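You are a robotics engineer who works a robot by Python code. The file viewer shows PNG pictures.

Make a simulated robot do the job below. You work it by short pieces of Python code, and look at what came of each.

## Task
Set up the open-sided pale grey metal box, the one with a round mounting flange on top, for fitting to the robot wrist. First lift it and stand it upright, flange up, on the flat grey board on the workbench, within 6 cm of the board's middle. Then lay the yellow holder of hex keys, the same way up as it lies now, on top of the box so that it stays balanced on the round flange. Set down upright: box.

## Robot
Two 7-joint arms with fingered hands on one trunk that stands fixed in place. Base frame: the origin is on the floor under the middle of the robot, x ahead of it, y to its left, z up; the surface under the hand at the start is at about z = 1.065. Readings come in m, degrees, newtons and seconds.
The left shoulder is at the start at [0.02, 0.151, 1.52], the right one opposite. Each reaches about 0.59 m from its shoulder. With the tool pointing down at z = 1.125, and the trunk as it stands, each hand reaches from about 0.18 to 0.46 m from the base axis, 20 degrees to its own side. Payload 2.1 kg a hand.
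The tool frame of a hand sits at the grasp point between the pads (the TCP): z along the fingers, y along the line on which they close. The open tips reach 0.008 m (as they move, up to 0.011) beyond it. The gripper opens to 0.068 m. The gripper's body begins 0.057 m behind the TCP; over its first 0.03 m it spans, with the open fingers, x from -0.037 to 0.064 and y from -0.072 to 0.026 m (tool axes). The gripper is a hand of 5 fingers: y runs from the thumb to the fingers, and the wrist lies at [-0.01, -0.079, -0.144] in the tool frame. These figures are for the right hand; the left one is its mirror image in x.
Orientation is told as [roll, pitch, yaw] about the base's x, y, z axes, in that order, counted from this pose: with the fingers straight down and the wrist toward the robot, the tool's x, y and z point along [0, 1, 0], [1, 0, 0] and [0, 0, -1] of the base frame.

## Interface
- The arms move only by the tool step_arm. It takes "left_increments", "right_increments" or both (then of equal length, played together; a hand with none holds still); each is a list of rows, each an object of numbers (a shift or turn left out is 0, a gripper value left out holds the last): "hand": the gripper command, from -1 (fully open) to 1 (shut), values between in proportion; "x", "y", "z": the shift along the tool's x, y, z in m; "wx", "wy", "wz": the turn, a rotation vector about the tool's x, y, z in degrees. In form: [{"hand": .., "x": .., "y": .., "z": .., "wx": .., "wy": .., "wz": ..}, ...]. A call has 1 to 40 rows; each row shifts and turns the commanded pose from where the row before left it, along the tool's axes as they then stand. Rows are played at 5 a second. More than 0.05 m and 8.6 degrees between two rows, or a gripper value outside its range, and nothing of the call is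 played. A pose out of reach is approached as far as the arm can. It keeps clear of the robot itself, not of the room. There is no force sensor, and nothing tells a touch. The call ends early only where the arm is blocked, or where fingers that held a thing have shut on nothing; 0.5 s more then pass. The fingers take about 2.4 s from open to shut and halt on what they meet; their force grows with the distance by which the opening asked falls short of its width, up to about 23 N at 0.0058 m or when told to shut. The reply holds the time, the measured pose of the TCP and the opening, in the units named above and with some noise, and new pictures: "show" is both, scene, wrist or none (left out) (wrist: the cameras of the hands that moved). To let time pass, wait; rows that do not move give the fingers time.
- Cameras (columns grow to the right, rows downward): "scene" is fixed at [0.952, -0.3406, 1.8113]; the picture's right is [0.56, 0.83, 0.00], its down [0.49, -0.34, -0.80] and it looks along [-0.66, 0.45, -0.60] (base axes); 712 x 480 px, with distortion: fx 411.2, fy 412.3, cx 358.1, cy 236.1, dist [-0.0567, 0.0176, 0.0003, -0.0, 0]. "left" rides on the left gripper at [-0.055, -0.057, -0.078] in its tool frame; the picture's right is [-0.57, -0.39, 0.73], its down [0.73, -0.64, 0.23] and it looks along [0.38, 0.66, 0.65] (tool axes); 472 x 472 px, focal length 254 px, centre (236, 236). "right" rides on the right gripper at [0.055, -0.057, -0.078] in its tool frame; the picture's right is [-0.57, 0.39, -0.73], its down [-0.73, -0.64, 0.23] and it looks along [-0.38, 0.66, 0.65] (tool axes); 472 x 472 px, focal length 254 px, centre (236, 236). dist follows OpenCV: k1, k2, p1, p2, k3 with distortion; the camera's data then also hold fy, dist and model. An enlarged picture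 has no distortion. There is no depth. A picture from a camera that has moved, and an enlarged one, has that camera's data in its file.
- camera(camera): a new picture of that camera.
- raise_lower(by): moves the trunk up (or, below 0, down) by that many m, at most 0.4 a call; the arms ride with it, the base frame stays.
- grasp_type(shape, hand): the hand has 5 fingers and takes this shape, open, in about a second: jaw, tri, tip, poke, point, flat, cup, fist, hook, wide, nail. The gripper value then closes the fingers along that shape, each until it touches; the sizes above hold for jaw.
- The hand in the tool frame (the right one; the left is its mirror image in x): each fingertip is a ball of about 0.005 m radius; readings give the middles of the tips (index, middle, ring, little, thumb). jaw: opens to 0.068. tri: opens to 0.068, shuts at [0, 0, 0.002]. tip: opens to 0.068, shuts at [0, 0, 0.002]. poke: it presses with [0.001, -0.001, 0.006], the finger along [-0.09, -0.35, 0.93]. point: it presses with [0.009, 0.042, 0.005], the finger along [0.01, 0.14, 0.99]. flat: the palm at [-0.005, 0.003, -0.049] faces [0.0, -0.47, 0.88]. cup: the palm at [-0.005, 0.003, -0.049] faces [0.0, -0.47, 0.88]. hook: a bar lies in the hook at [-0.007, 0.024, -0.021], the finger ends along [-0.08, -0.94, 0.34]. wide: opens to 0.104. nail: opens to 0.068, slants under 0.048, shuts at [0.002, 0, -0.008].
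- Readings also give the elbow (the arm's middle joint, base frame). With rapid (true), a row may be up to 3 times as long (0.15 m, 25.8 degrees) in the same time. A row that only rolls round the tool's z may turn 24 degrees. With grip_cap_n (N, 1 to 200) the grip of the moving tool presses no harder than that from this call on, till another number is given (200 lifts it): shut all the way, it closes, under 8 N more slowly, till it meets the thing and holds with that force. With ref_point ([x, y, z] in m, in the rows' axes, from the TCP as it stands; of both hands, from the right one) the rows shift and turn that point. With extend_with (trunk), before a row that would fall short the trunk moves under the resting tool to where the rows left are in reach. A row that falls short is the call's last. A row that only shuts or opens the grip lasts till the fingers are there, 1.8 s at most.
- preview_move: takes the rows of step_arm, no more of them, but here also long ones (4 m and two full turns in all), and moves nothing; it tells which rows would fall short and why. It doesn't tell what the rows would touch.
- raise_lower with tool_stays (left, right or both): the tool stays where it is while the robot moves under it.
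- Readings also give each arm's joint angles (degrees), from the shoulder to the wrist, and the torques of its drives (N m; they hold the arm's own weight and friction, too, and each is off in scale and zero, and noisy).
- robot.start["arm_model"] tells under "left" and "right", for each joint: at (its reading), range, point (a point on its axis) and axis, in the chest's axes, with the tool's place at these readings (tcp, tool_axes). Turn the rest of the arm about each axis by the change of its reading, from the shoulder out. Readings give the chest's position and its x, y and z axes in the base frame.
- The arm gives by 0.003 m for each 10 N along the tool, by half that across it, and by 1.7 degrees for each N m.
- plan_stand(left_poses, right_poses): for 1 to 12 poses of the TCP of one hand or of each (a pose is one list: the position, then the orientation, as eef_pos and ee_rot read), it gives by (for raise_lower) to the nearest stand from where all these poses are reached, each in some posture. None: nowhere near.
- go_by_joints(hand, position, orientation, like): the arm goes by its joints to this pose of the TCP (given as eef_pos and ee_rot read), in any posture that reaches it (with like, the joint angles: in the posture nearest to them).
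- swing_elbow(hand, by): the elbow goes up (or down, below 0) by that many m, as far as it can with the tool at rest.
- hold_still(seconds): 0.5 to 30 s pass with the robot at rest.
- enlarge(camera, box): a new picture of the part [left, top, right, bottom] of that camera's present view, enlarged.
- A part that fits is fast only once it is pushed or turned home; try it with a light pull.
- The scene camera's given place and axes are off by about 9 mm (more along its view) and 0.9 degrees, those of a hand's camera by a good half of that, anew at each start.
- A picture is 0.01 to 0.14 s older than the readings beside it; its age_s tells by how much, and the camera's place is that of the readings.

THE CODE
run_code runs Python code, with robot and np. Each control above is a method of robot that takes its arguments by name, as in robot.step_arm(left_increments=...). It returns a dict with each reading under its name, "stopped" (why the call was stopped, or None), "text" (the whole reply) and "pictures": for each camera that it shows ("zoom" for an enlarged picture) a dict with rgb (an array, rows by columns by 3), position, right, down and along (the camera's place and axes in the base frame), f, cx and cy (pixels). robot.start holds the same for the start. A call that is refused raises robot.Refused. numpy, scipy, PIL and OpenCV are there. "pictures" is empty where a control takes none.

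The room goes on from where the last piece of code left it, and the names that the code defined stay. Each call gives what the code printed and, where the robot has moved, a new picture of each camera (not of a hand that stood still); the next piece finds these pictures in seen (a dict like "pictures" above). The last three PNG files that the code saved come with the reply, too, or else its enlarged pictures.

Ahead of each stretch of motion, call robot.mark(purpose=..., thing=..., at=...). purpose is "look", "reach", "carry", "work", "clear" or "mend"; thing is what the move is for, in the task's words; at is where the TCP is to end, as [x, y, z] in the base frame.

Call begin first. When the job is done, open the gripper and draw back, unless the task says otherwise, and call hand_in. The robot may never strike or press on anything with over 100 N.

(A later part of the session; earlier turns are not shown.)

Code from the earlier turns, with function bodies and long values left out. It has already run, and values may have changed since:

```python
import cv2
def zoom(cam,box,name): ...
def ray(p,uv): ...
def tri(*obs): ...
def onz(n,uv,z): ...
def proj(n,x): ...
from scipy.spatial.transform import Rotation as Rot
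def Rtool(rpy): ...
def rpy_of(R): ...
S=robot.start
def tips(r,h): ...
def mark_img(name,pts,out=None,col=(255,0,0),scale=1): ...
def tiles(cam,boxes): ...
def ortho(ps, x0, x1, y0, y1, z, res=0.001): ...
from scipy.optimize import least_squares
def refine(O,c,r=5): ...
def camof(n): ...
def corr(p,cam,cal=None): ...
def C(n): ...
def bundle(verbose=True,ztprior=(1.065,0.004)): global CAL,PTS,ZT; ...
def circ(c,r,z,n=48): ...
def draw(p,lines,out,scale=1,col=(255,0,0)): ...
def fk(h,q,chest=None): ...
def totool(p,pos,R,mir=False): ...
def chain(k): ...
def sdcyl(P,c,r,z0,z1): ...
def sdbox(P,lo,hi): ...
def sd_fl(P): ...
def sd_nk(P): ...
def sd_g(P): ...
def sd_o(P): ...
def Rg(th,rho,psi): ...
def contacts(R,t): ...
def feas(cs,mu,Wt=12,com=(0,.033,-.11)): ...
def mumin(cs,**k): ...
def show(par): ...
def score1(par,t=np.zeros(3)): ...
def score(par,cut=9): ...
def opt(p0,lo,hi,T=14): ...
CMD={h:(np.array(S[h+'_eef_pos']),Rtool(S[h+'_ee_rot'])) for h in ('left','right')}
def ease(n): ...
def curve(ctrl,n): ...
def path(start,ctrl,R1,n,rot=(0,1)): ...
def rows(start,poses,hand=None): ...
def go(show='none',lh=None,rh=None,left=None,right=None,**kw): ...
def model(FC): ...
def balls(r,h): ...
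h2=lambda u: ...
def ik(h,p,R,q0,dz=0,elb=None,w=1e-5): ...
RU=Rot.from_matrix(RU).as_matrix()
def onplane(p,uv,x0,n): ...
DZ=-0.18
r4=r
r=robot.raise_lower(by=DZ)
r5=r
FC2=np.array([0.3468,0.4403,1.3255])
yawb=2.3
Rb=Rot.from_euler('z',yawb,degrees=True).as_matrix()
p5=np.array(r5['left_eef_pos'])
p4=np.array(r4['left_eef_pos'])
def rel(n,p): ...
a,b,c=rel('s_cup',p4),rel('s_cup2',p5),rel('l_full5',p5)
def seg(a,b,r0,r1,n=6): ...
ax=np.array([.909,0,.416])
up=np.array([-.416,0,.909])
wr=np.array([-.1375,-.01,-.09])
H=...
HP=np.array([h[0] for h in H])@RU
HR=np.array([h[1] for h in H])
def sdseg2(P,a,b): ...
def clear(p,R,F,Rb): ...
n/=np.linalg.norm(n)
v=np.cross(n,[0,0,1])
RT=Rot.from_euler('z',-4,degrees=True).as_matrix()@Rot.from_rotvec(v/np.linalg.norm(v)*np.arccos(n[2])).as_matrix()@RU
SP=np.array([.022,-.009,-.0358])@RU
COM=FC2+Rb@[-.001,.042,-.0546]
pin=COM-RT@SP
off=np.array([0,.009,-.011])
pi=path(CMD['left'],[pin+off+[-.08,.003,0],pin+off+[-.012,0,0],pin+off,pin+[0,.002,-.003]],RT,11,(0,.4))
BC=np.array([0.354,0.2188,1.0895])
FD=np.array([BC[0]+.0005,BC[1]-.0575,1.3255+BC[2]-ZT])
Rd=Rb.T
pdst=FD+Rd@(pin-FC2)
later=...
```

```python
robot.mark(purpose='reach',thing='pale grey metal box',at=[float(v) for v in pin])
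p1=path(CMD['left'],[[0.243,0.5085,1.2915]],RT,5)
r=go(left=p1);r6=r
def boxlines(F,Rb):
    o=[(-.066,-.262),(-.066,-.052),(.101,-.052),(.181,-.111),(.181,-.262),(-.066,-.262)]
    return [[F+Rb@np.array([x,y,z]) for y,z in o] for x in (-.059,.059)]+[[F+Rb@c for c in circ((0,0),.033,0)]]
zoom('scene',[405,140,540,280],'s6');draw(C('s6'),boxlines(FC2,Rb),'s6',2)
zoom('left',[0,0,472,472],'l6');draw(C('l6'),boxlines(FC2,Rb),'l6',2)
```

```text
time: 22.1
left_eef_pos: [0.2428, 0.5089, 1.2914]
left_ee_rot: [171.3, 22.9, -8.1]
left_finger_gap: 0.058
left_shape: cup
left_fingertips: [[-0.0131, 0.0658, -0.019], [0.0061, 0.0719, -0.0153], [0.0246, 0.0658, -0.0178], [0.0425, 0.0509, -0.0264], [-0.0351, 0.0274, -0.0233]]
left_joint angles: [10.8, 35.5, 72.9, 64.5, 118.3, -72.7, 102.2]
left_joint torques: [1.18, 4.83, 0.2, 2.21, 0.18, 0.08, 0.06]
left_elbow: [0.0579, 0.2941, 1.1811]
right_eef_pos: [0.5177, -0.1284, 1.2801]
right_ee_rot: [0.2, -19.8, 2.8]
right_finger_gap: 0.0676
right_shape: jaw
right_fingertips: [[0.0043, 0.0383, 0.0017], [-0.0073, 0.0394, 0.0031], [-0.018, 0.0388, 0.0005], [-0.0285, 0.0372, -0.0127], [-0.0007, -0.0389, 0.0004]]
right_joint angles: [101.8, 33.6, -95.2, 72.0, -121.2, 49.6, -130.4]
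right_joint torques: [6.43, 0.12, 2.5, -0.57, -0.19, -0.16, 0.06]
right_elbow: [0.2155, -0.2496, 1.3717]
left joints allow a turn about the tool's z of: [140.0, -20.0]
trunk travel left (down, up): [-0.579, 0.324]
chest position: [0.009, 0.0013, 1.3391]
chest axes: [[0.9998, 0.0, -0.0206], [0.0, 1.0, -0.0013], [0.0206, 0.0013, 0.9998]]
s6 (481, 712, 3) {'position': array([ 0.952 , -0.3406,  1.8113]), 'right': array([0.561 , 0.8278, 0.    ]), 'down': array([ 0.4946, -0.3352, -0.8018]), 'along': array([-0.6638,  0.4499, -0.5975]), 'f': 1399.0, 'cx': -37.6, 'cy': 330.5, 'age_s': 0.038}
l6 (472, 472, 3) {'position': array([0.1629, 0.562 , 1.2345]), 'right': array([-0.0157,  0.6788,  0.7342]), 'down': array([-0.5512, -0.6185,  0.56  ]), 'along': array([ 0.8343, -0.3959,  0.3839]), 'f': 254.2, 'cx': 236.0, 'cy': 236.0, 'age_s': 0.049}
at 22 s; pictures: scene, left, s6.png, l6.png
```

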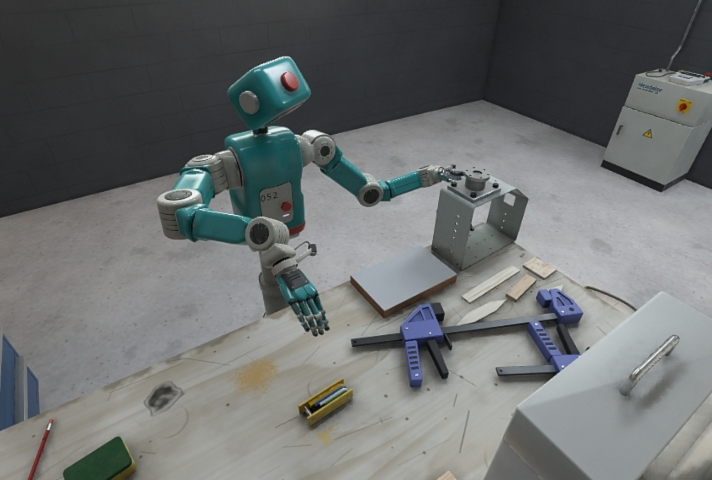

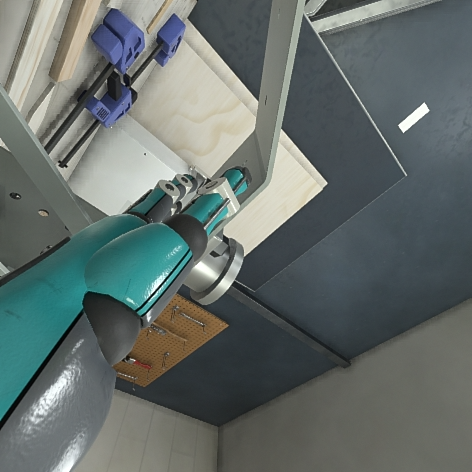

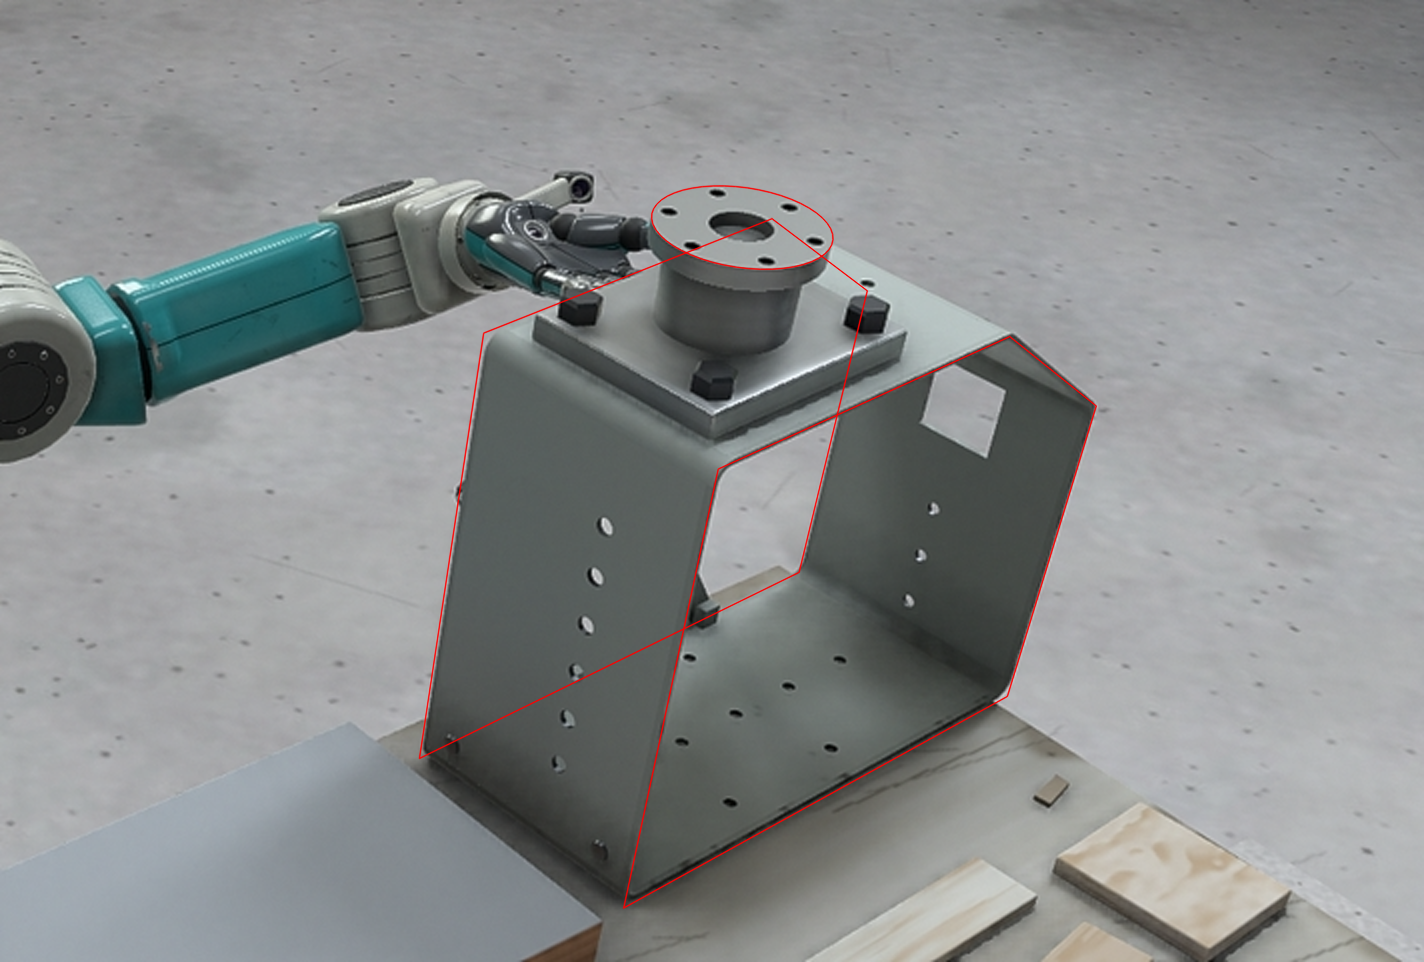

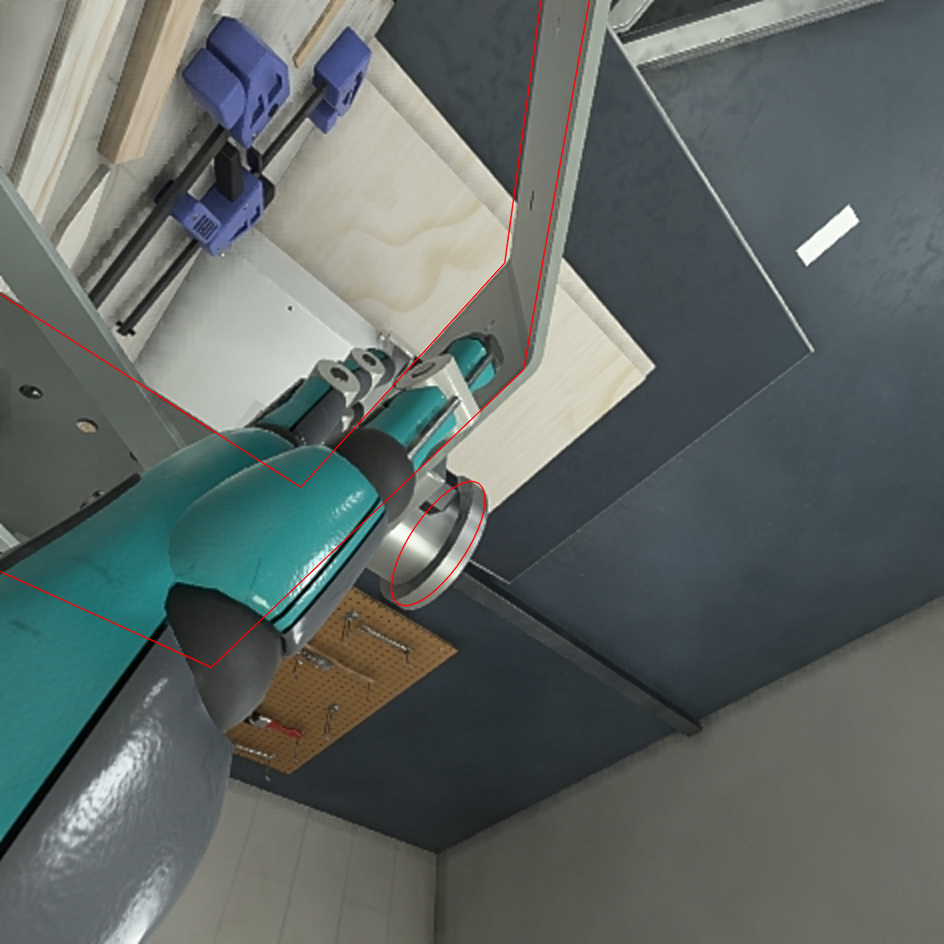

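```python
p2=path(CMD['left'],[pin+off+[-.012,0,0],pin+off,pin+[0,.001,-.002]],RT,7)
r=go(left=p2);r7a=r
robot.mark(purpose='carry',thing='pale grey metal box',at=[float(v) for v in pdst])
p3=path(CMD['left'],[pin+[0,.001,.018]],RT,6)
r=go(left=p3);r7=r
zoom('scene',[405,140,540,280],'s7');draw(C('s7'),boxlines(FC2,Rb),'s7',2)
zoom('left',[0,0,472,472],'l7');draw(C('l7'),boxlines(FC2,Rb),'l7',2)
```

```text
time: 24.0
left_eef_pos: [0.3216, 0.4999, 1.3012]
left_ee_rot: [171.3, 23.0, -8.1]
left_finger_gap: 0.058
left_shape: cup
left_fingertips: [[-0.0131, 0.0658, -0.019], [0.0061, 0.0719, -0.0153], [0.0246, 0.0658, -0.0178], [0.0425, 0.0509, -0.0264], [-0.0351, 0.0274, -0.0233]]
left_joint angles: [25.8, 36.5, 59.8, 56.0, 113.5, -65.7, 95.5]
left_joint torques: [3.04, 4.28, -0.23, 2.26, 0.17, 0.05, 0.06]
left_elbow: [0.1023, 0.2991, 1.1983]
right_eef_pos: [0.5177, -0.1284, 1.2802]
right_ee_rot: [0.2, -19.8, 2.8]
right_finger_gap: 0.0676
right_shape: jaw
right_fingertips: [[0.0043, 0.0383, 0.0017], [-0.0073, 0.0394, 0.0031], [-0.018, 0.0388, 0.0005], [-0.0285, 0.0372, -0.0127], [-0.0007, -0.0389, 0.0004]]
right_joint angles: [101.9, 33.6, -95.2, 72.2, -121.3, 49.7, -130.3]
right_joint torques: [5.83, -0.86, 2.6, -0.48, -0.17, -0.21, 0.0]
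right_elbow: [0.2155, -0.2496, 1.3717]
left joints allow a turn about the tool's z of: [120.0, -20.0]
trunk travel left (down, up): [-0.579, 0.324]
chest position: [0.0096, 0.0005, 1.3396]
chest axes: [[0.9998, -0.0001, -0.0209], [0.0, 1.0, -0.0012], [0.0209, 0.0012, 0.9998]]
time: 25.6
left_eef_pos: [0.3205, 0.4994, 1.314]
left_ee_rot: [171.2, 23.8, -8.3]
left_finger_gap: 0.0577
left_shape: cup
left_fingertips: [[-0.0131, 0.0658, -0.019], [0.0057, 0.0755, -0.0184], [0.0248, 0.0677, -0.0207], [0.0418, 0.0531, -0.0285], [-0.0341, 0.0295, -0.0269]]
left_joint angles: [23.9, 36.3, 59.4, 62.8, 112.1, -62.9, 101.4]
left_joint torques: [8.13, 11.19, 1.93, 7.33, 2.91, 0.24, -0.08]
left_elbow: [0.0988, 0.299, 1.194]
right_eef_pos: [0.519, -0.1284, 1.2798]
right_ee_rot: [0.2, -19.8, 2.8]
right_finger_gap: 0.0676
right_shape: jaw
right_fingertips: [[0.0043, 0.0383, 0.0017], [-0.0073, 0.0394, 0.0031], [-0.018, 0.0388, 0.0005], [-0.0285, 0.0372, -0.0127], [-0.0007, -0.0389, 0.0004]]
right_joint angles: [102.1, 34.8, -95.2, 73.5, -121.4, 49.7, -130.1]
right_joint torques: [6.35, -0.67, 2.5, -0.41, -0.27, -0.14, 0.11]
right_elbow: [0.2153, -0.2555, 1.3734]
left joints allow a turn about the tool's z of: [120.0, -20.0]
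trunk travel left (down, up): [-0.579, 0.324]
chest position: [0.0116, 0.0054, 1.3394]
chest axes: [[0.9997, -0.0002, -0.0234], [0.0001, 1.0, -0.004], [0.0234, 0.004, 0.9997]]
s7 (481, 712, 3) {'position': array([ 0.952 , -0.3406,  1.8113]), 'right': array([0.561 , 0.8278, 0.    ]), 'down': array([ 0.4946, -0.3352, -0.8018]), 'along': array([-0.6638,  0.4499, -0.5975]), 'f': 1399.0, 'cx': -37.6, 'cy': 330.5, 'age_s': 0.031}
l7 (472, 472, 3) {'position': array([0.2404, 0.5537, 1.258 ]), 'right': array([-0.0034,  0.6782,  0.7349]), 'down': array([-0.5417, -0.619 ,  0.5687]), 'along': array([ 0.8406, -0.3962,  0.3695]), 'f': 254.2, 'cx': 236.0, 'cy': 236.0, 'age_s': 0.043}
at 26 s; pictures: scene, left, s7.png, l7.png
```

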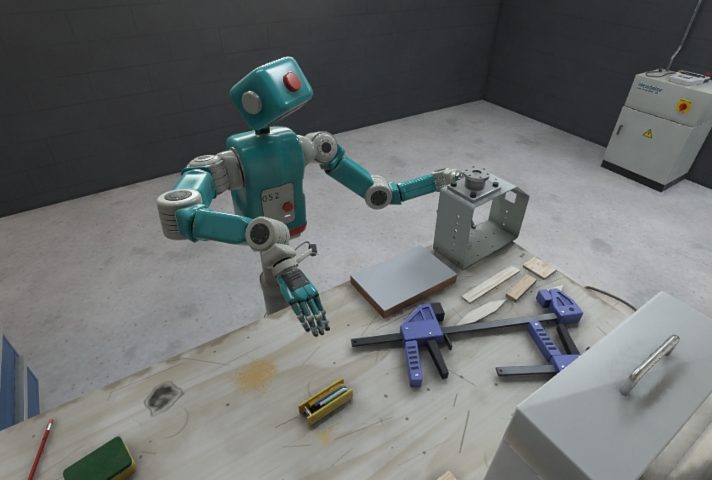

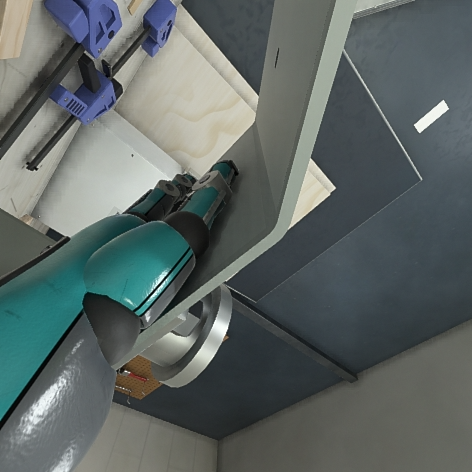

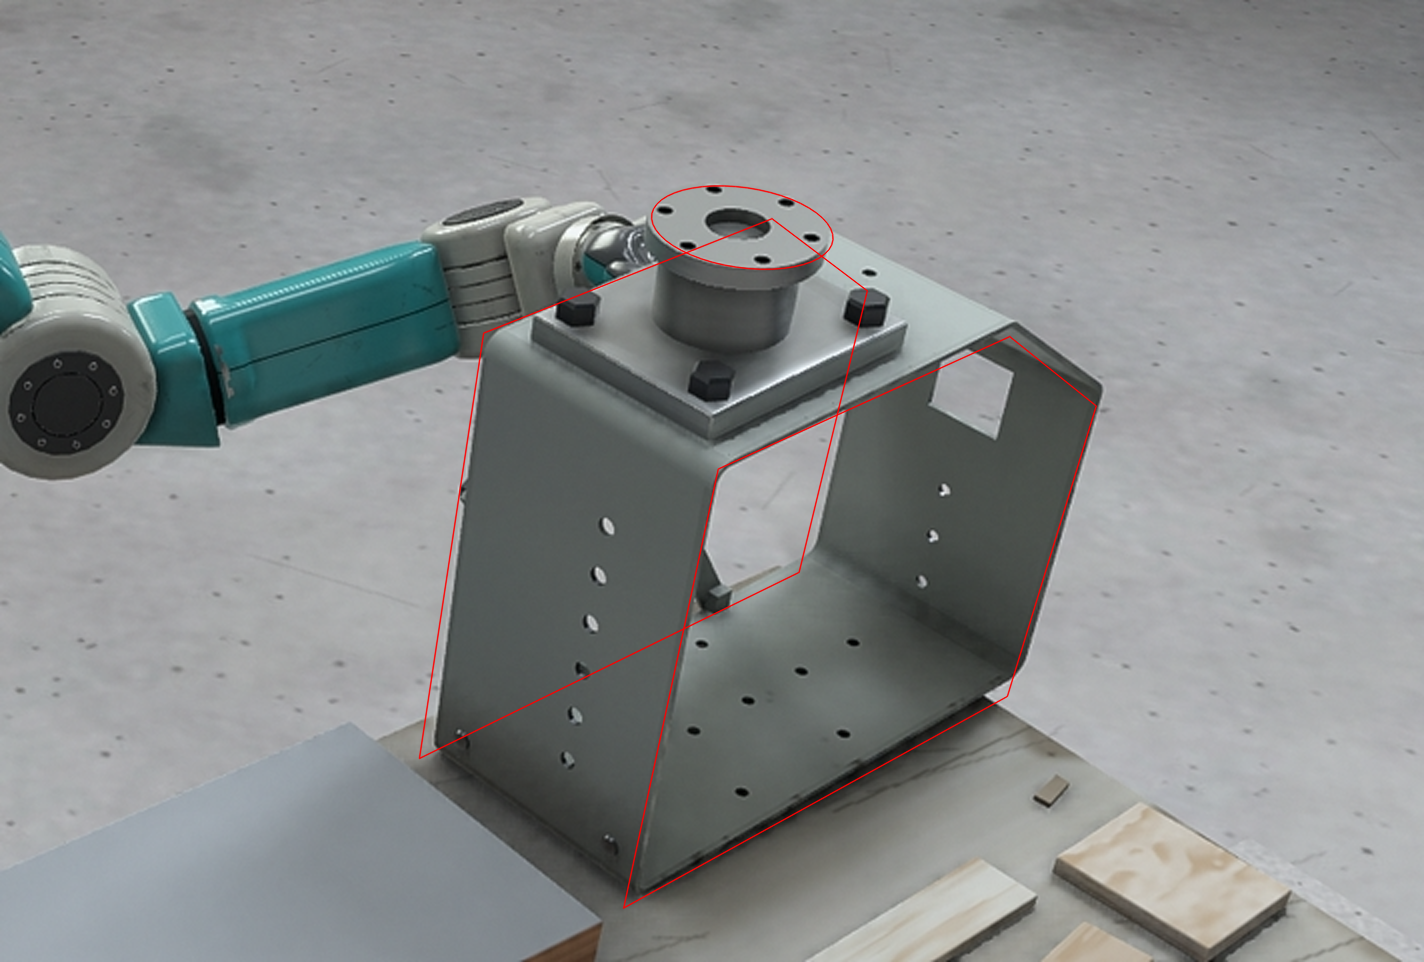

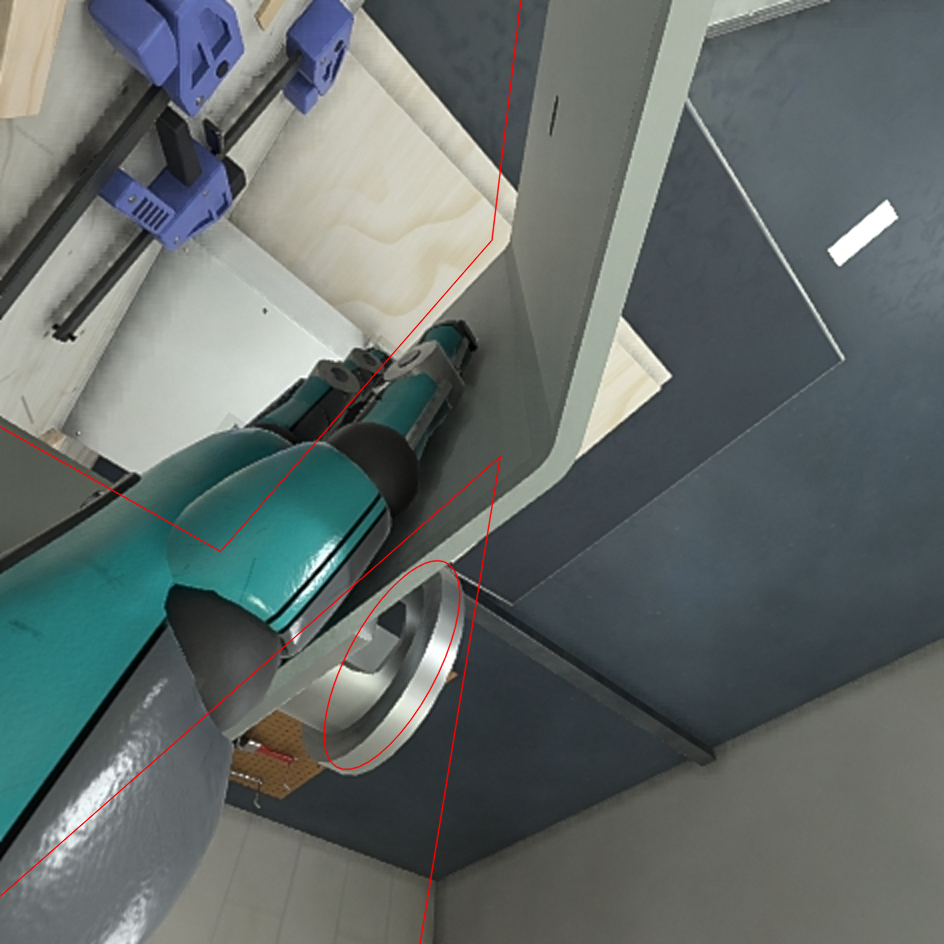

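```python
c6=C('s6')
def bp(u,axis,val): return (onplane(c6,h2(u),FC2+Rb[:,axis]*val,Rb[:,axis])-FC2)@Rb
FE=[((717,192),2,0),((789,207),2,0),((815,241),2,0),((766,261),2,0),((692,245),2,0),((668,211),2,0),((867,283),2,-.052),((713,373),2,-.032),((579,303),2,-.032),
((604,525),1,-.065),((595,576),1,-.065),((586,625),1,-.065),((567,718),1,-.065),((559,763),1,-.065),((450,744),1,-.066),((599,849),1,-.066),
((933,508),1,.178),((920,555),1,.178),((908,600),1,.178),((839,659),2,-.259),((788,686),2,-.259),((736,713),2,-.259),((830,748),2,-.259),((730,802),2,-.259)]
MP=np.array([bp(*f) for f in FE]);MU=np.array([h2(f[0]) for f in FE])
def boxpose(name,F0,R0_,sr=12):
    p=C(name);g0=cv2.cvtColor(c6['rgb'],cv2.COLOR_RGB2GRAY).astype(np.float32);g=cv2.cvtColor(p['rgb'],cv2.COLOR_RGB2GRAY).astype(np.float32)
    x=np.r_[F0,Rot.from_matrix(R0_).as_rotvec()]
    for it,srr in enumerate((sr,4)):
        R=Rot.from_rotvec(x[3:]).as_matrix();U=[];I=[]
        for i,m in enumerate(MP):
            ax=FE[i][1];es=[e for j,e in enumerate(np.eye(3)*.005) if j!=ax]
            a=np.float32([proj(c6,FC2+Rb@(m+d)) for d in (0,*es)]);b=np.array([proj(p,x[:3]+R@(m+d)) for d in (0,*es)]);u=b[0].copy()
            T=cv2.warpAffine(g0,cv2.getAffineTransform(a,np.float32(b-u+7)),(15,15))
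            W=cv2.getRectSubPix(g,(15+2*srr,15+2*srr),tuple(map(float,u)));m_=cv2.matchTemplate(W,T,cv2.TM_CCOEFF_NORMED);_,mx,_,(cx,cy)=cv2.minMaxLoc(m_)
            if mx>.7 and 0<cx<2*srr and 0<cy<2*srr:
                dx=.5*(m_[cy,cx-1]-m_[cy,cx+1])/(m_[cy,cx-1]-2*mx+m_[cy,cx+1]);dy=.5*(m_[cy-1,cx]-m_[cy+1,cx])/(m_[cy-1,cx]-2*mx+m_[cy+1,cx])
                U.append(u+[cx+dx-srr,cy+dy-srr]);I.append(i)
        f=lambda x:np.concatenate([proj(p,x[:3]+Rot.from_rotvec(x[3:]).apply(MP[i]))-u for i,u in zip(I,U)])
        s=least_squares(f,x,loss='soft_l1',f_scale=.5,x_scale=.01);x=s.x
    R=Rot.from_rotvec(x[3:]).as_matrix()
    print(len(I),'pts, med res',np.median(np.abs(s.fun)).round(2),'flange',x[:3],'rpy',Rot.from_matrix(R).as_euler('xyz',degrees=True).round(1))
    print('bottom corners',np.array([x[:3]+R@[a,b,-.2622] for a in (-.059,.059) for b in (-.06,.175)]))
    return x[:3],R
F7,R7=boxpose('s7',FC2,Rb,16)
q=np.array(r7['left_joint angles']);ch=(np.array(r7['chest position']),np.array(r7['chest axes']).T)
def spz(q): p,R,_=fk('left',q,ch);return (p+R@SP)[2]
Jz=np.array([(spz(q+e*.1)-spz(q-e*.1))/np.radians(.2) for e in np.eye(7)]);dt=np.array(r7['left_joint torques'])-r7a['left_joint torques'];print(Jz,dt,dt/Jz)
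print('tips in box frame',(tips(r7,'left')-F7)@R7)
```

```text
24 pts, med res 0.05 flange [0.347  0.4377 1.3273] rpy [2.1 0.  2.2]
bottom corners [[0.2899 0.3849 1.0631]
 [0.2808 0.6196 1.0716]
 [0.4078 0.3895 1.0631]
 [0.3987 0.6242 1.0715]]
[0.3117 0.3026 0.082  0.2625 0.139  0.0072 0.0018] [ 5.09  6.91  2.16  5.07  2.74  0.19 -0.14] [ 16.3287  22.8351  26.3356  19.3157  19.7082  26.341  -76.7062]
tips in box frame [[ 0.0288  0.0609 -0.0611]
 [ 0.0355  0.0408 -0.0611]
 [ 0.0252  0.0233 -0.0567]
 [ 0.0068  0.0085 -0.055 ]
 [-0.0047  0.0871 -0.0575]]
at 26 s; pictures: none, as the robot has not moved
```

```python
def about(pose,c,Rr_,d=(0,0,0)): return c+Rr_@(pose[0]-c)+d,Rr_@pose[1]
c=CMD['left'][0]+CMD['left'][1]@SP
tg=about(CMD['left'],c,Rot.from_euler('x',-2.5,degrees=True).as_matrix(),[0,0,.045])
r=go(left=path(CMD['left'],[tg[0]],tg[1],8,(.25,1)));r8=r
zoom('scene',[405,125,540,265],'s8');F8,R8=boxpose('s8',F7+[0,0,.045],Rb,20);draw(C('s8'),boxlines(F8,R8),'s8')
print('tips in box frame',(tips(r8,'left')-F8)@R8)
```

```text
time: 27.8
left_eef_pos: [0.3207, 0.5014, 1.3575]
left_ee_rot: [169.5, 23.7, -8.9]
left_finger_gap: 0.0564
left_shape: cup
left_fingertips: [[-0.0131, 0.0658, -0.019], [0.0061, 0.071, -0.0134], [0.0245, 0.0644, -0.0169], [0.0417, 0.0511, -0.0271], [-0.0367, 0.0244, -0.022]]
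left_joint angles: [23.9, 39.1, 56.4, 71.6, 108.6, -56.4, 114.0]
left_joint torques: [10.06, 11.1, 2.49, 7.9, 3.29, 1.11, 0.34]
left_elbow: [0.0994, 0.3034, 1.1989]
right_eef_pos: [0.5191, -0.128, 1.2796]
right_ee_rot: [0.2, -19.8, 2.8]
right_finger_gap: 0.0676
right_shape: jaw
right_fingertips: [[0.0043, 0.0383, 0.0017], [-0.0073, 0.0394, 0.0031], [-0.018, 0.0388, 0.0005], [-0.0285, 0.0372, -0.0127], [-0.0007, -0.0389, 0.0004]]
right_joint angles: [102.0, 35.1, -95.1, 73.7, -121.3, 49.6, -130.1]
right_joint torques: [6.02, -0.85, 2.69, -0.64, -0.18, -0.17, 0.04]
right_elbow: [0.2174, -0.2556, 1.3731]
left joints allow a turn about the tool's z of: [60.0, -30.0]
trunk travel left (down, up): [-0.579, 0.324]
chest position: [0.0121, 0.0069, 1.3406]
chest axes: [[0.9997, -0.0001, -0.0236], [0.0, 1.0, -0.0051], [0.0236, 0.0051, 0.9997]]
s8 (481, 712, 3) {'position': array([ 0.952 , -0.3406,  1.8113]), 'right': array([0.561 , 0.8278, 0.    ]), 'down': array([ 0.4946, -0.3352, -0.8018]), 'along': array([-0.6638,  0.4499, -0.5975]), 'f': 1397.3, 'cx': -37.4, 'cy': 382.0, 'age_s': 0.05}
11 pts, med res 0.11 flange [0.3421 0.435  1.3735] rpy [ 3.5 -4.9  3.4]
bottom corners [[0.3088 0.389  1.1041]
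 [0.2936 0.623  1.1183]
 [0.4261 0.396  1.1142]
 [0.4109 0.63   1.1284]]
tips in box frame [[ 0.0298  0.0617 -0.0684]
 [ 0.0347  0.0428 -0.0615]
 [ 0.025   0.0261 -0.0571]
 [ 0.0064  0.011  -0.0555]
 [-0.0043  0.0933 -0.0574]]
at 28 s; pictures: scene, left, s8.png
```

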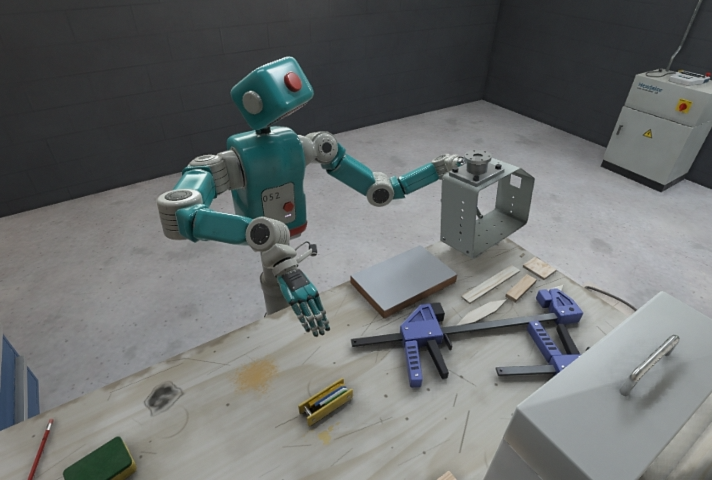

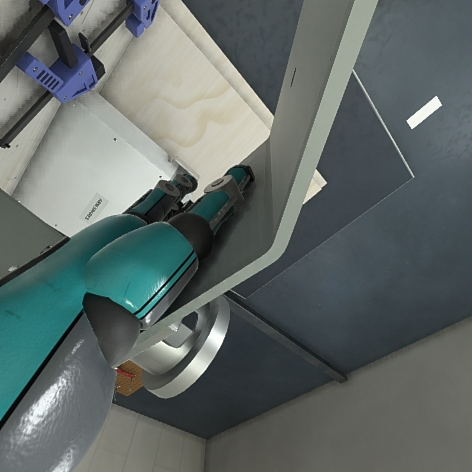

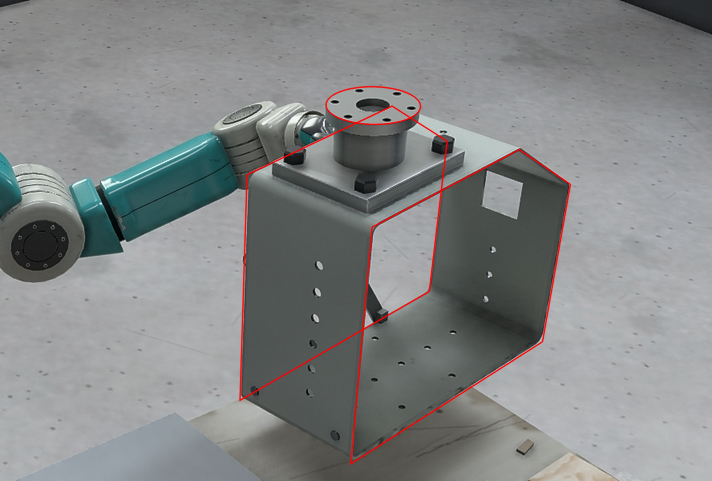

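```python
for i in range(2):
    zoom('scene',[405,125,540,265],'s8');F8,R8=boxpose('s8',F8,R8,8)
K=np.array([-.059,-.06,-.2622])
FD=np.array([0.3545,0.174,1.3517]);KD=FD+K
k8=F8+R8@K
yaw8=Rot.from_matrix(R8).as_euler('xyz',degrees=True)[2]
tg=about(CMD['left'],k8,Rot.from_euler('z',-yaw8,degrees=True).as_matrix(),KD+[0,0,.012]-k8)
p0=CMD['left'][0]
pcar=path(CMD['left'],[p0+[0,-.03,.015],tg[0]+[0,.05,.016],tg[0]],tg[1],18)
print(tg[0],robot.preview_move(left_increments=rows(CMD['left'],pcar))['text'])
```

```text
s8 (481, 712, 3) {'position': array([ 0.952 , -0.3406,  1.8113]), 'right': array([0.561 , 0.8278, 0.    ]), 'down': array([ 0.4946, -0.3352, -0.8018]), 'along': array([-0.6638,  0.4499, -0.5975]), 'f': 1397.3, 'cx': -37.4, 'cy': 382.0, 'age_s': 0.019}
23 pts, med res 0.08 flange [0.3426 0.4345 1.3724] rpy [ 4.  -4.7  3.5]
bottom corners [[0.3084 0.3909 1.1027]
 [0.2927 0.6248 1.1192]
 [0.4258 0.3981 1.1124]
 [0.4101 0.632  1.1289]]
s8 (481, 712, 3) {'position': array([ 0.952 , -0.3406,  1.8113]), 'right': array([0.561 , 0.8278, 0.    ]), 'down': array([ 0.4946, -0.3352, -0.8018]), 'along': array([-0.6638,  0.4499, -0.5975]), 'f': 1397.3, 'cx': -37.4, 'cy': 382.0, 'age_s': 0.019}
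23 pts, med res 0.08 flange [0.3426 0.4345 1.3724] rpy [ 4.  -4.7  3.5]
bottom corners [[0.3084 0.391  1.1026]
 [0.2927 0.6248 1.1191]
 [0.4257 0.3981 1.1124]
 [0.4101 0.632  1.1289]]
[0.3139 0.2222 1.3642] every row is in reach
left fingertips at the last pose, as now bent (base frame): [[0.365, 0.22, 1.32], [0.37, 0.2, 1.325], [0.361, 0.183, 1.328], [0.342, 0.167, 1.327], [0.332, 0.25, 1.326]]
at 28 s; pictures: scene, s8.png
```

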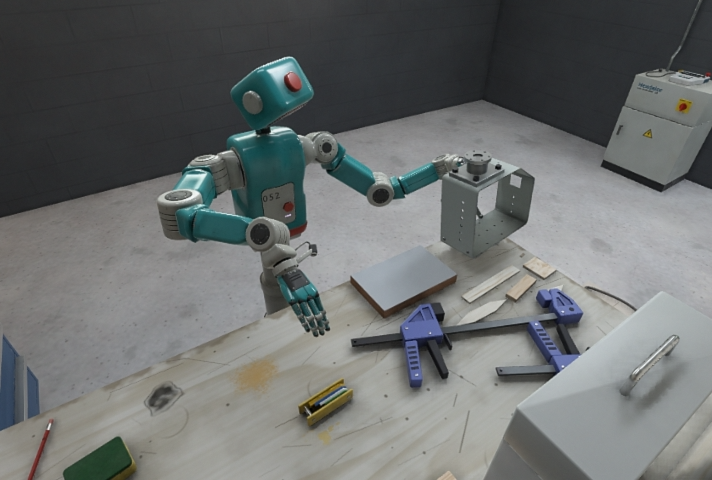

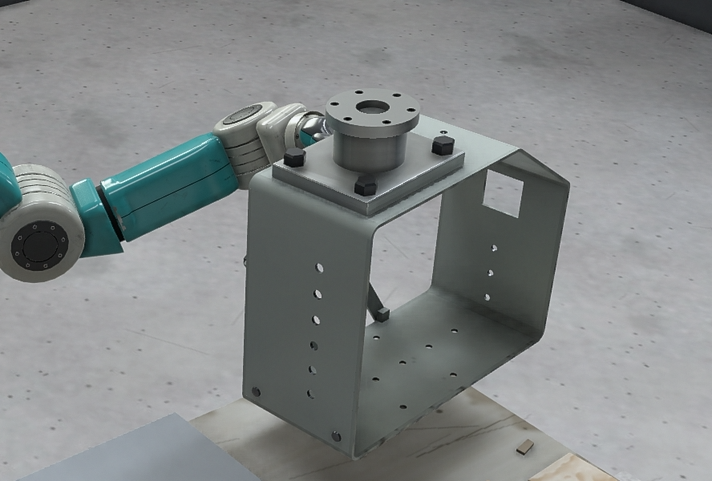

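```python
robot.mark(purpose='carry',thing='pale grey metal box',at=[0.331,0.236,1.328])
r=go(left=pcar);r9=r
Rz=Rot.from_euler('z',-yaw8,degrees=True).as_matrix()
Fp=KD+[0,0,.012]+Rz@(F8-k8);u=proj(corr(S['pictures']['scene'],'scene'),Fp+[0,.05,-.14]);print(u)
bx=[int(u[0]-80),int(u[1]-85),int(u[0]+80),int(u[1]+85)]
zoom('scene',bx,'s9');F9,R9=boxpose('s9',Fp,Rz@R8,12);draw(C('s9'),boxlines(F9,R9),'s9')
print('tips in box frame',(tips(r9,'left')-F9)@R9)
```

```text
time: 32.1
left_eef_pos: [0.3125, 0.2217, 1.3575]
left_ee_rot: [169.7, 23.8, -12.3]
left_finger_gap: 0.0586
left_shape: cup
left_fingertips: [[-0.0131, 0.0658, -0.019], [0.0056, 0.0727, -0.0159], [0.0253, 0.0675, -0.0189], [0.0419, 0.0517, -0.027], [-0.0355, 0.0268, -0.023]]
left_joint angles: [-2.0, 0.2, 22.2, 144.6, 48.4, -29.0, 160.0]
left_joint torques: [8.64, 1.69, -0.09, 7.99, 1.22, 3.51, 0.36]
left_elbow: [0.0363, 0.1594, 1.1178]
right_eef_pos: [0.5193, -0.1284, 1.2794]
right_ee_rot: [0.2, -19.8, 2.8]
right_finger_gap: 0.0676
right_shape: jaw
right_fingertips: [[0.0043, 0.0383, 0.0017], [-0.0073, 0.0394, 0.0031], [-0.018, 0.0388, 0.0005], [-0.0285, 0.0372, -0.0127], [-0.0007, -0.0389, 0.0004]]
right_joint angles: [102.0, 34.2, -95.2, 73.3, -121.7, 50.0, -129.6]
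right_joint torques: [6.13, -0.3, 2.65, -0.41, -0.23, -0.17, 0.07]
right_elbow: [0.2154, -0.2546, 1.3748]
left joints allow a turn about the tool's z of: [10.0, -20.0]
trunk travel left (down, up): [-0.579, 0.324]
chest position: [0.012, 0.0024, 1.3402]
chest axes: [[0.9997, 0.0, -0.0233], [0.0, 1.0, -0.0013], [0.0233, 0.0013, 0.9997]]
[398.7117 228.4197]
s9 (481, 712, 3) {'position': array([ 0.952 , -0.3406,  1.8113]), 'right': array([0.561 , 0.8278, 0.    ]), 'down': array([ 0.4946, -0.3352, -0.8018]), 'along': array([-0.6638,  0.4499, -0.5975]), 'f': 1158.8, 'cx': 242.4, 'cy': 263.6, 'age_s': 0.045}
19 pts, med res 0.16 flange [0.3308 0.1545 1.3732] rpy [ 3.6 -3.8  0.3]
bottom corners [[0.2896 0.1107 1.1044]
 [0.2872 0.3453 1.1191]
 [0.4073 0.1115 1.1121]
 [0.4049 0.346  1.1268]]
tips in box frame [[ 0.0305  0.0612 -0.0676]
 [ 0.0355  0.042  -0.0636]
 [ 0.0269  0.0238 -0.0593]
 [ 0.0071  0.0103 -0.0553]
 [-0.0021  0.0911 -0.0588]]
at 32 s; pictures: scene, left, s9.png
```

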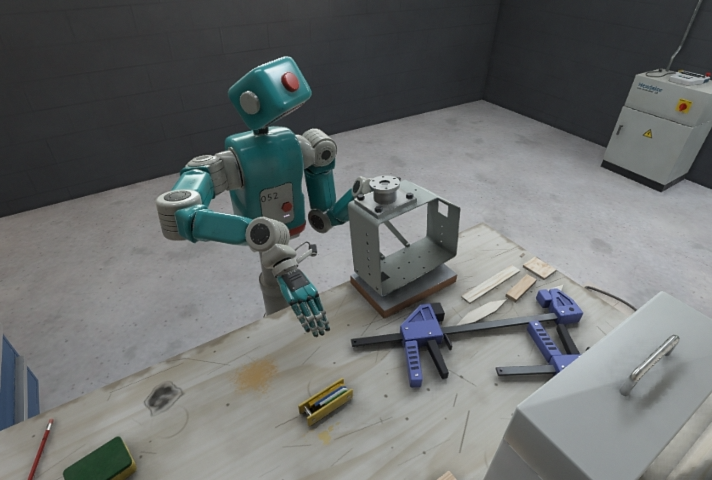

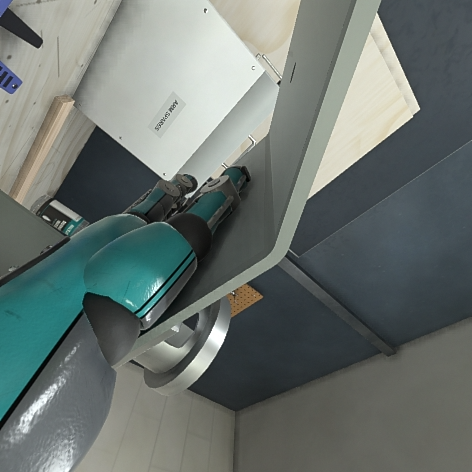

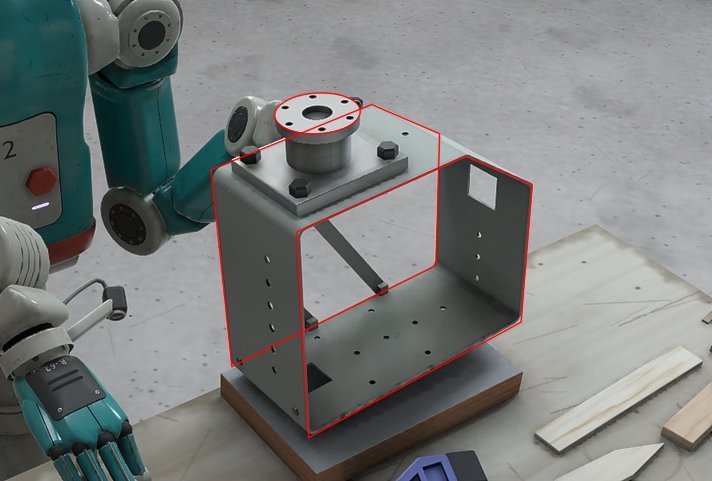

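```python
zoom('scene',bx,'s9');F9,R9=boxpose('s9',F9,R9,8)
k9=F9+R9@K;s_b=np.array([0,.02,-.055]);s9=F9+R9@s_b
pA=CMD['left'][0]+(KD-k9);pB=CMD['left'][0]+(FD+s_b-s9);Rc=CMD['left'][1]
pC=pB+[0,.001,-.012]
print(pA,pB,pC,clear(pC,Rc,FD,np.eye(3)))
psd=path(CMD['left'],[pA+[0,0,.004],pA+[0,0,-.001],pB,pC],Rc,12)
t=robot.preview_move(left_increments=rows(CMD['left'],psd))['text'];print(t)
assert 'every row' in t
robot.mark(purpose='carry',thing='pale grey metal box',at=[float(v) for v in pC])
r=go(left=psd);r10=r
bx=[325,150,485,325]
zoom('scene',bx,'s10');F10,R10=boxpose('s10',FD,np.eye(3),12);draw(C('s10'),boxlines(F10,R10),'s10')
print('tips in box frame',(tips(r10,'left')-F10)@R10, clear(np.array(r['left_eef_pos']),Rtool(r['left_ee_rot']),F10,R10))
```

```text
s9 (481, 712, 3) {'position': array([ 0.952 , -0.3406,  1.8113]), 'right': array([0.561 , 0.8278, 0.    ]), 'down': array([ 0.4946, -0.3352, -0.8018]), 'along': array([-0.6638,  0.4499, -0.5975]), 'f': 1158.8, 'cx': 242.4, 'cy': 263.6, 'age_s': 0.045}
19 pts, med res 0.15 flange [0.3309 0.1544 1.3732] rpy [ 3.6 -3.8  0.4]
bottom corners [[0.2898 0.1106 1.1045]
 [0.2872 0.3452 1.1191]
 [0.4076 0.1114 1.1122]
 [0.405  0.346  1.1269]]
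[0.3196 0.2256 1.3492] [0.3341 0.2384 1.3412] [0.3341 0.2394 1.3292] [-0.0014  0.0049  0.0098]
every row is in reach
left fingertips at the last pose, as now bent (base frame): [[0.385, 0.237, 1.285], [0.391, 0.217, 1.288], [0.382, 0.199, 1.291], [0.362, 0.185, 1.292], [0.352, 0.266, 1.291]]
time: 35.1
left_eef_pos: [0.3318, 0.2378, 1.3301]
left_ee_rot: [169.1, 22.8, -12.3]
left_finger_gap: 0.0543
left_shape: cup
left_fingertips: [[-0.0131, 0.0658, -0.019], [0.0065, 0.0718, -0.0148], [0.0253, 0.0675, -0.0189], [0.044, 0.0465, -0.0223], [-0.0361, 0.0245, -0.0211]]
left_joint angles: [-5.5, 10.9, 18.3, 132.7, 59.9, -12.1, 152.8]
left_joint torques: [4.1, 1.23, 1.57, 3.78, 0.24, 1.2, 0.27]
left_elbow: [0.0242, 0.2017, 1.1231]
right_eef_pos: [0.5185, -0.1285, 1.2802]
right_ee_rot: [0.3, -19.8, 2.8]
right_finger_gap: 0.0676
right_shape: jaw
right_fingertips: [[0.0043, 0.0383, 0.0017], [-0.0073, 0.0394, 0.0031], [-0.018, 0.0388, 0.0005], [-0.0285, 0.0372, -0.0127], [-0.0007, -0.0389, 0.0004]]
right_joint angles: [101.9, 34.0, -95.3, 73.1, -121.7, 49.9, -129.6]
right_joint torques: [5.86, -0.65, 2.58, -0.73, -0.17, -0.22, 0.01]
right_elbow: [0.2189, -0.2504, 1.3787]
left joints allow a turn about the tool's z of: [20.0, -10.0]
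trunk travel left (down, up): [-0.579, 0.324]
chest position: [0.0117, 0.0008, 1.3404]
chest axes: [[0.9997, 0.0, -0.0225], [0.0, 1.0, -0.0002], [0.0225, 0.0002, 0.9997]]
s10 (481, 712, 3) {'position': array([ 0.952 , -0.3406,  1.8113]), 'right': array([0.561 , 0.8278, 0.    ]), 'down': array([ 0.4946, -0.3352, -0.8018]), 'along': array([-0.6638,  0.4499, -0.5975]), 'f': 1125.0, 'cx': 226.3, 'cy': 236.6, 'age_s': 0.022}
21 pts, med res 0.12 flange [0.3553 0.1726 1.3549] rpy [0.1 0.1 0.5]
bottom corners [[0.2966 0.1127 1.0926]
 [0.2946 0.3477 1.0932]
 [0.4145 0.1137 1.0925]
 [0.4126 0.3487 1.093 ]]
tips in box frame [[ 0.0303  0.0627 -0.0699]
 [ 0.0346  0.0428 -0.0649]
 [ 0.0263  0.025  -0.0637]
 [ 0.0033  0.0107 -0.0553]
 [-0.0043  0.0933 -0.0599]] [0.0015 0.0065 0.009 ]
at 35 s; pictures: scene, left, s9.png, s10.png
```

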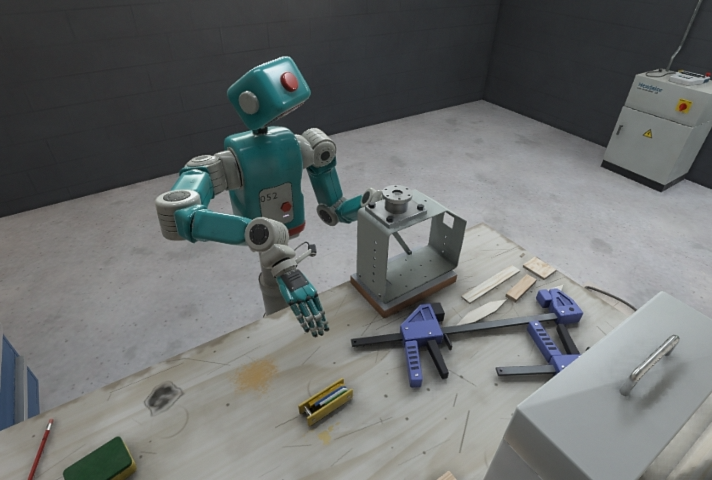

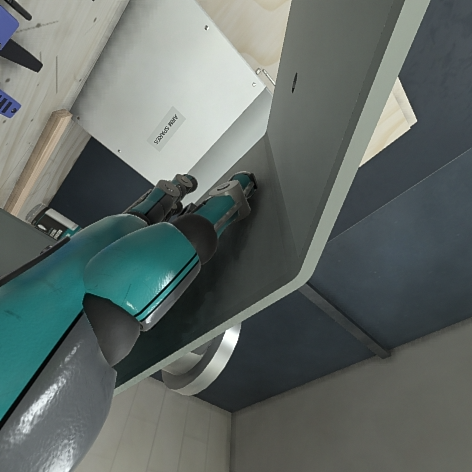

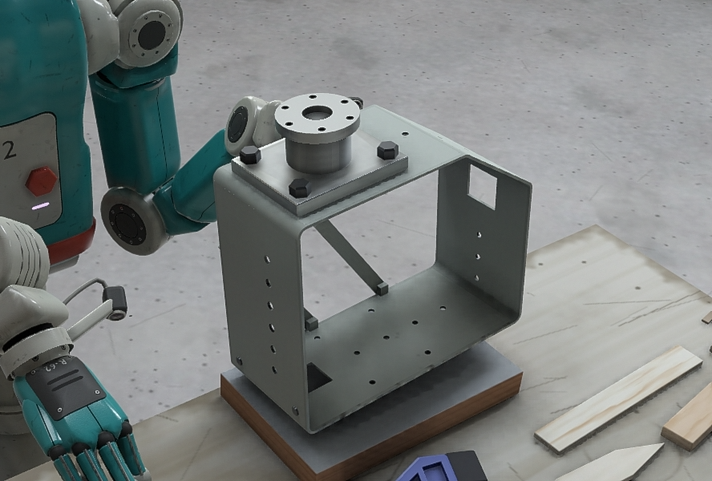

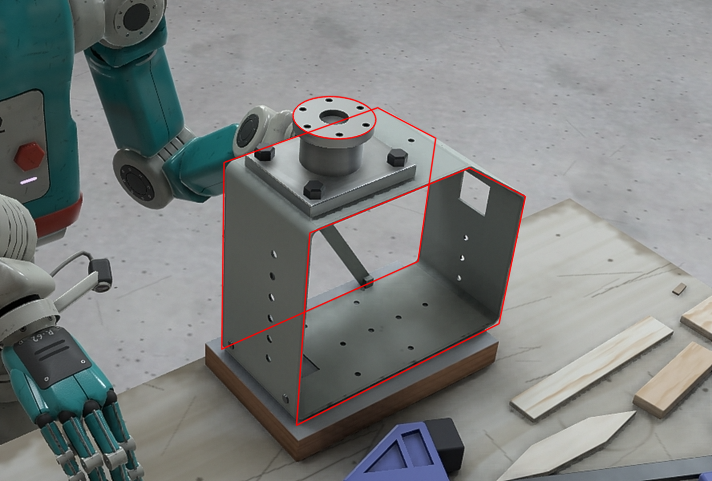

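```python
Fm=F10-[0,0,.002]
p0=CMD['left'][0]
Ro=Rot.from_euler('z',-25,degrees=True).as_matrix()@Rc
pw=path(CMD['left'],[p0+[0,.004,-.012],p0+[-.012,.006,-.013],p0+[-.06,.016,-.018],p0+[-.115,.04,-.026],p0+[-.135,.085,-.03]],Ro,13,(.35,1))
for p,R in pw: print(p,clear(p+[-.002,-.0015,0],R,Fm,R10))
print(robot.preview_move(left_increments=rows(CMD['left'],pw))['text'])
```

```text
[0.334  0.2402 1.3267] [0.0023 0.0072 0.0086]
[0.3324 0.2427 1.3198] [0.0092 0.0113 0.0069]
[0.3219 0.2455 1.3161] [0.0129 0.0125 0.0072]
[0.3063 0.2487 1.3145] [0.0145 0.0118 0.009 ]
[0.2878 0.2528 1.3126] [0.0165 0.011  0.0106]
[0.2681 0.2588 1.3102] [0.0191 0.0117 0.0129]
[0.2483 0.2666 1.3074] [0.0232 0.0242 0.0238]
[0.2308 0.2774 1.3048] [0.0314 0.033  0.037 ]
[0.2181 0.2912 1.3027] [0.0406 0.0364 0.0522]
[0.2092 0.3045 1.3011] [0.0493 0.0406 0.0662]
[0.2034 0.3152 1.3   ] [0.056  0.0446 0.0757]
[0.2001 0.322  1.2994] [0.0606 0.0475 0.0814]
[0.1991 0.3244 1.2992] [0.0628 0.0491 0.0833]
every row is in reach
left fingertips at the last pose, as now bent (base frame): [[0.245, 0.3, 1.255], [0.241, 0.281, 1.259], [0.225, 0.268, 1.261], [0.199, 0.264, 1.269], [0.225, 0.342, 1.264]]
at 35 s; pictures: scene
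```

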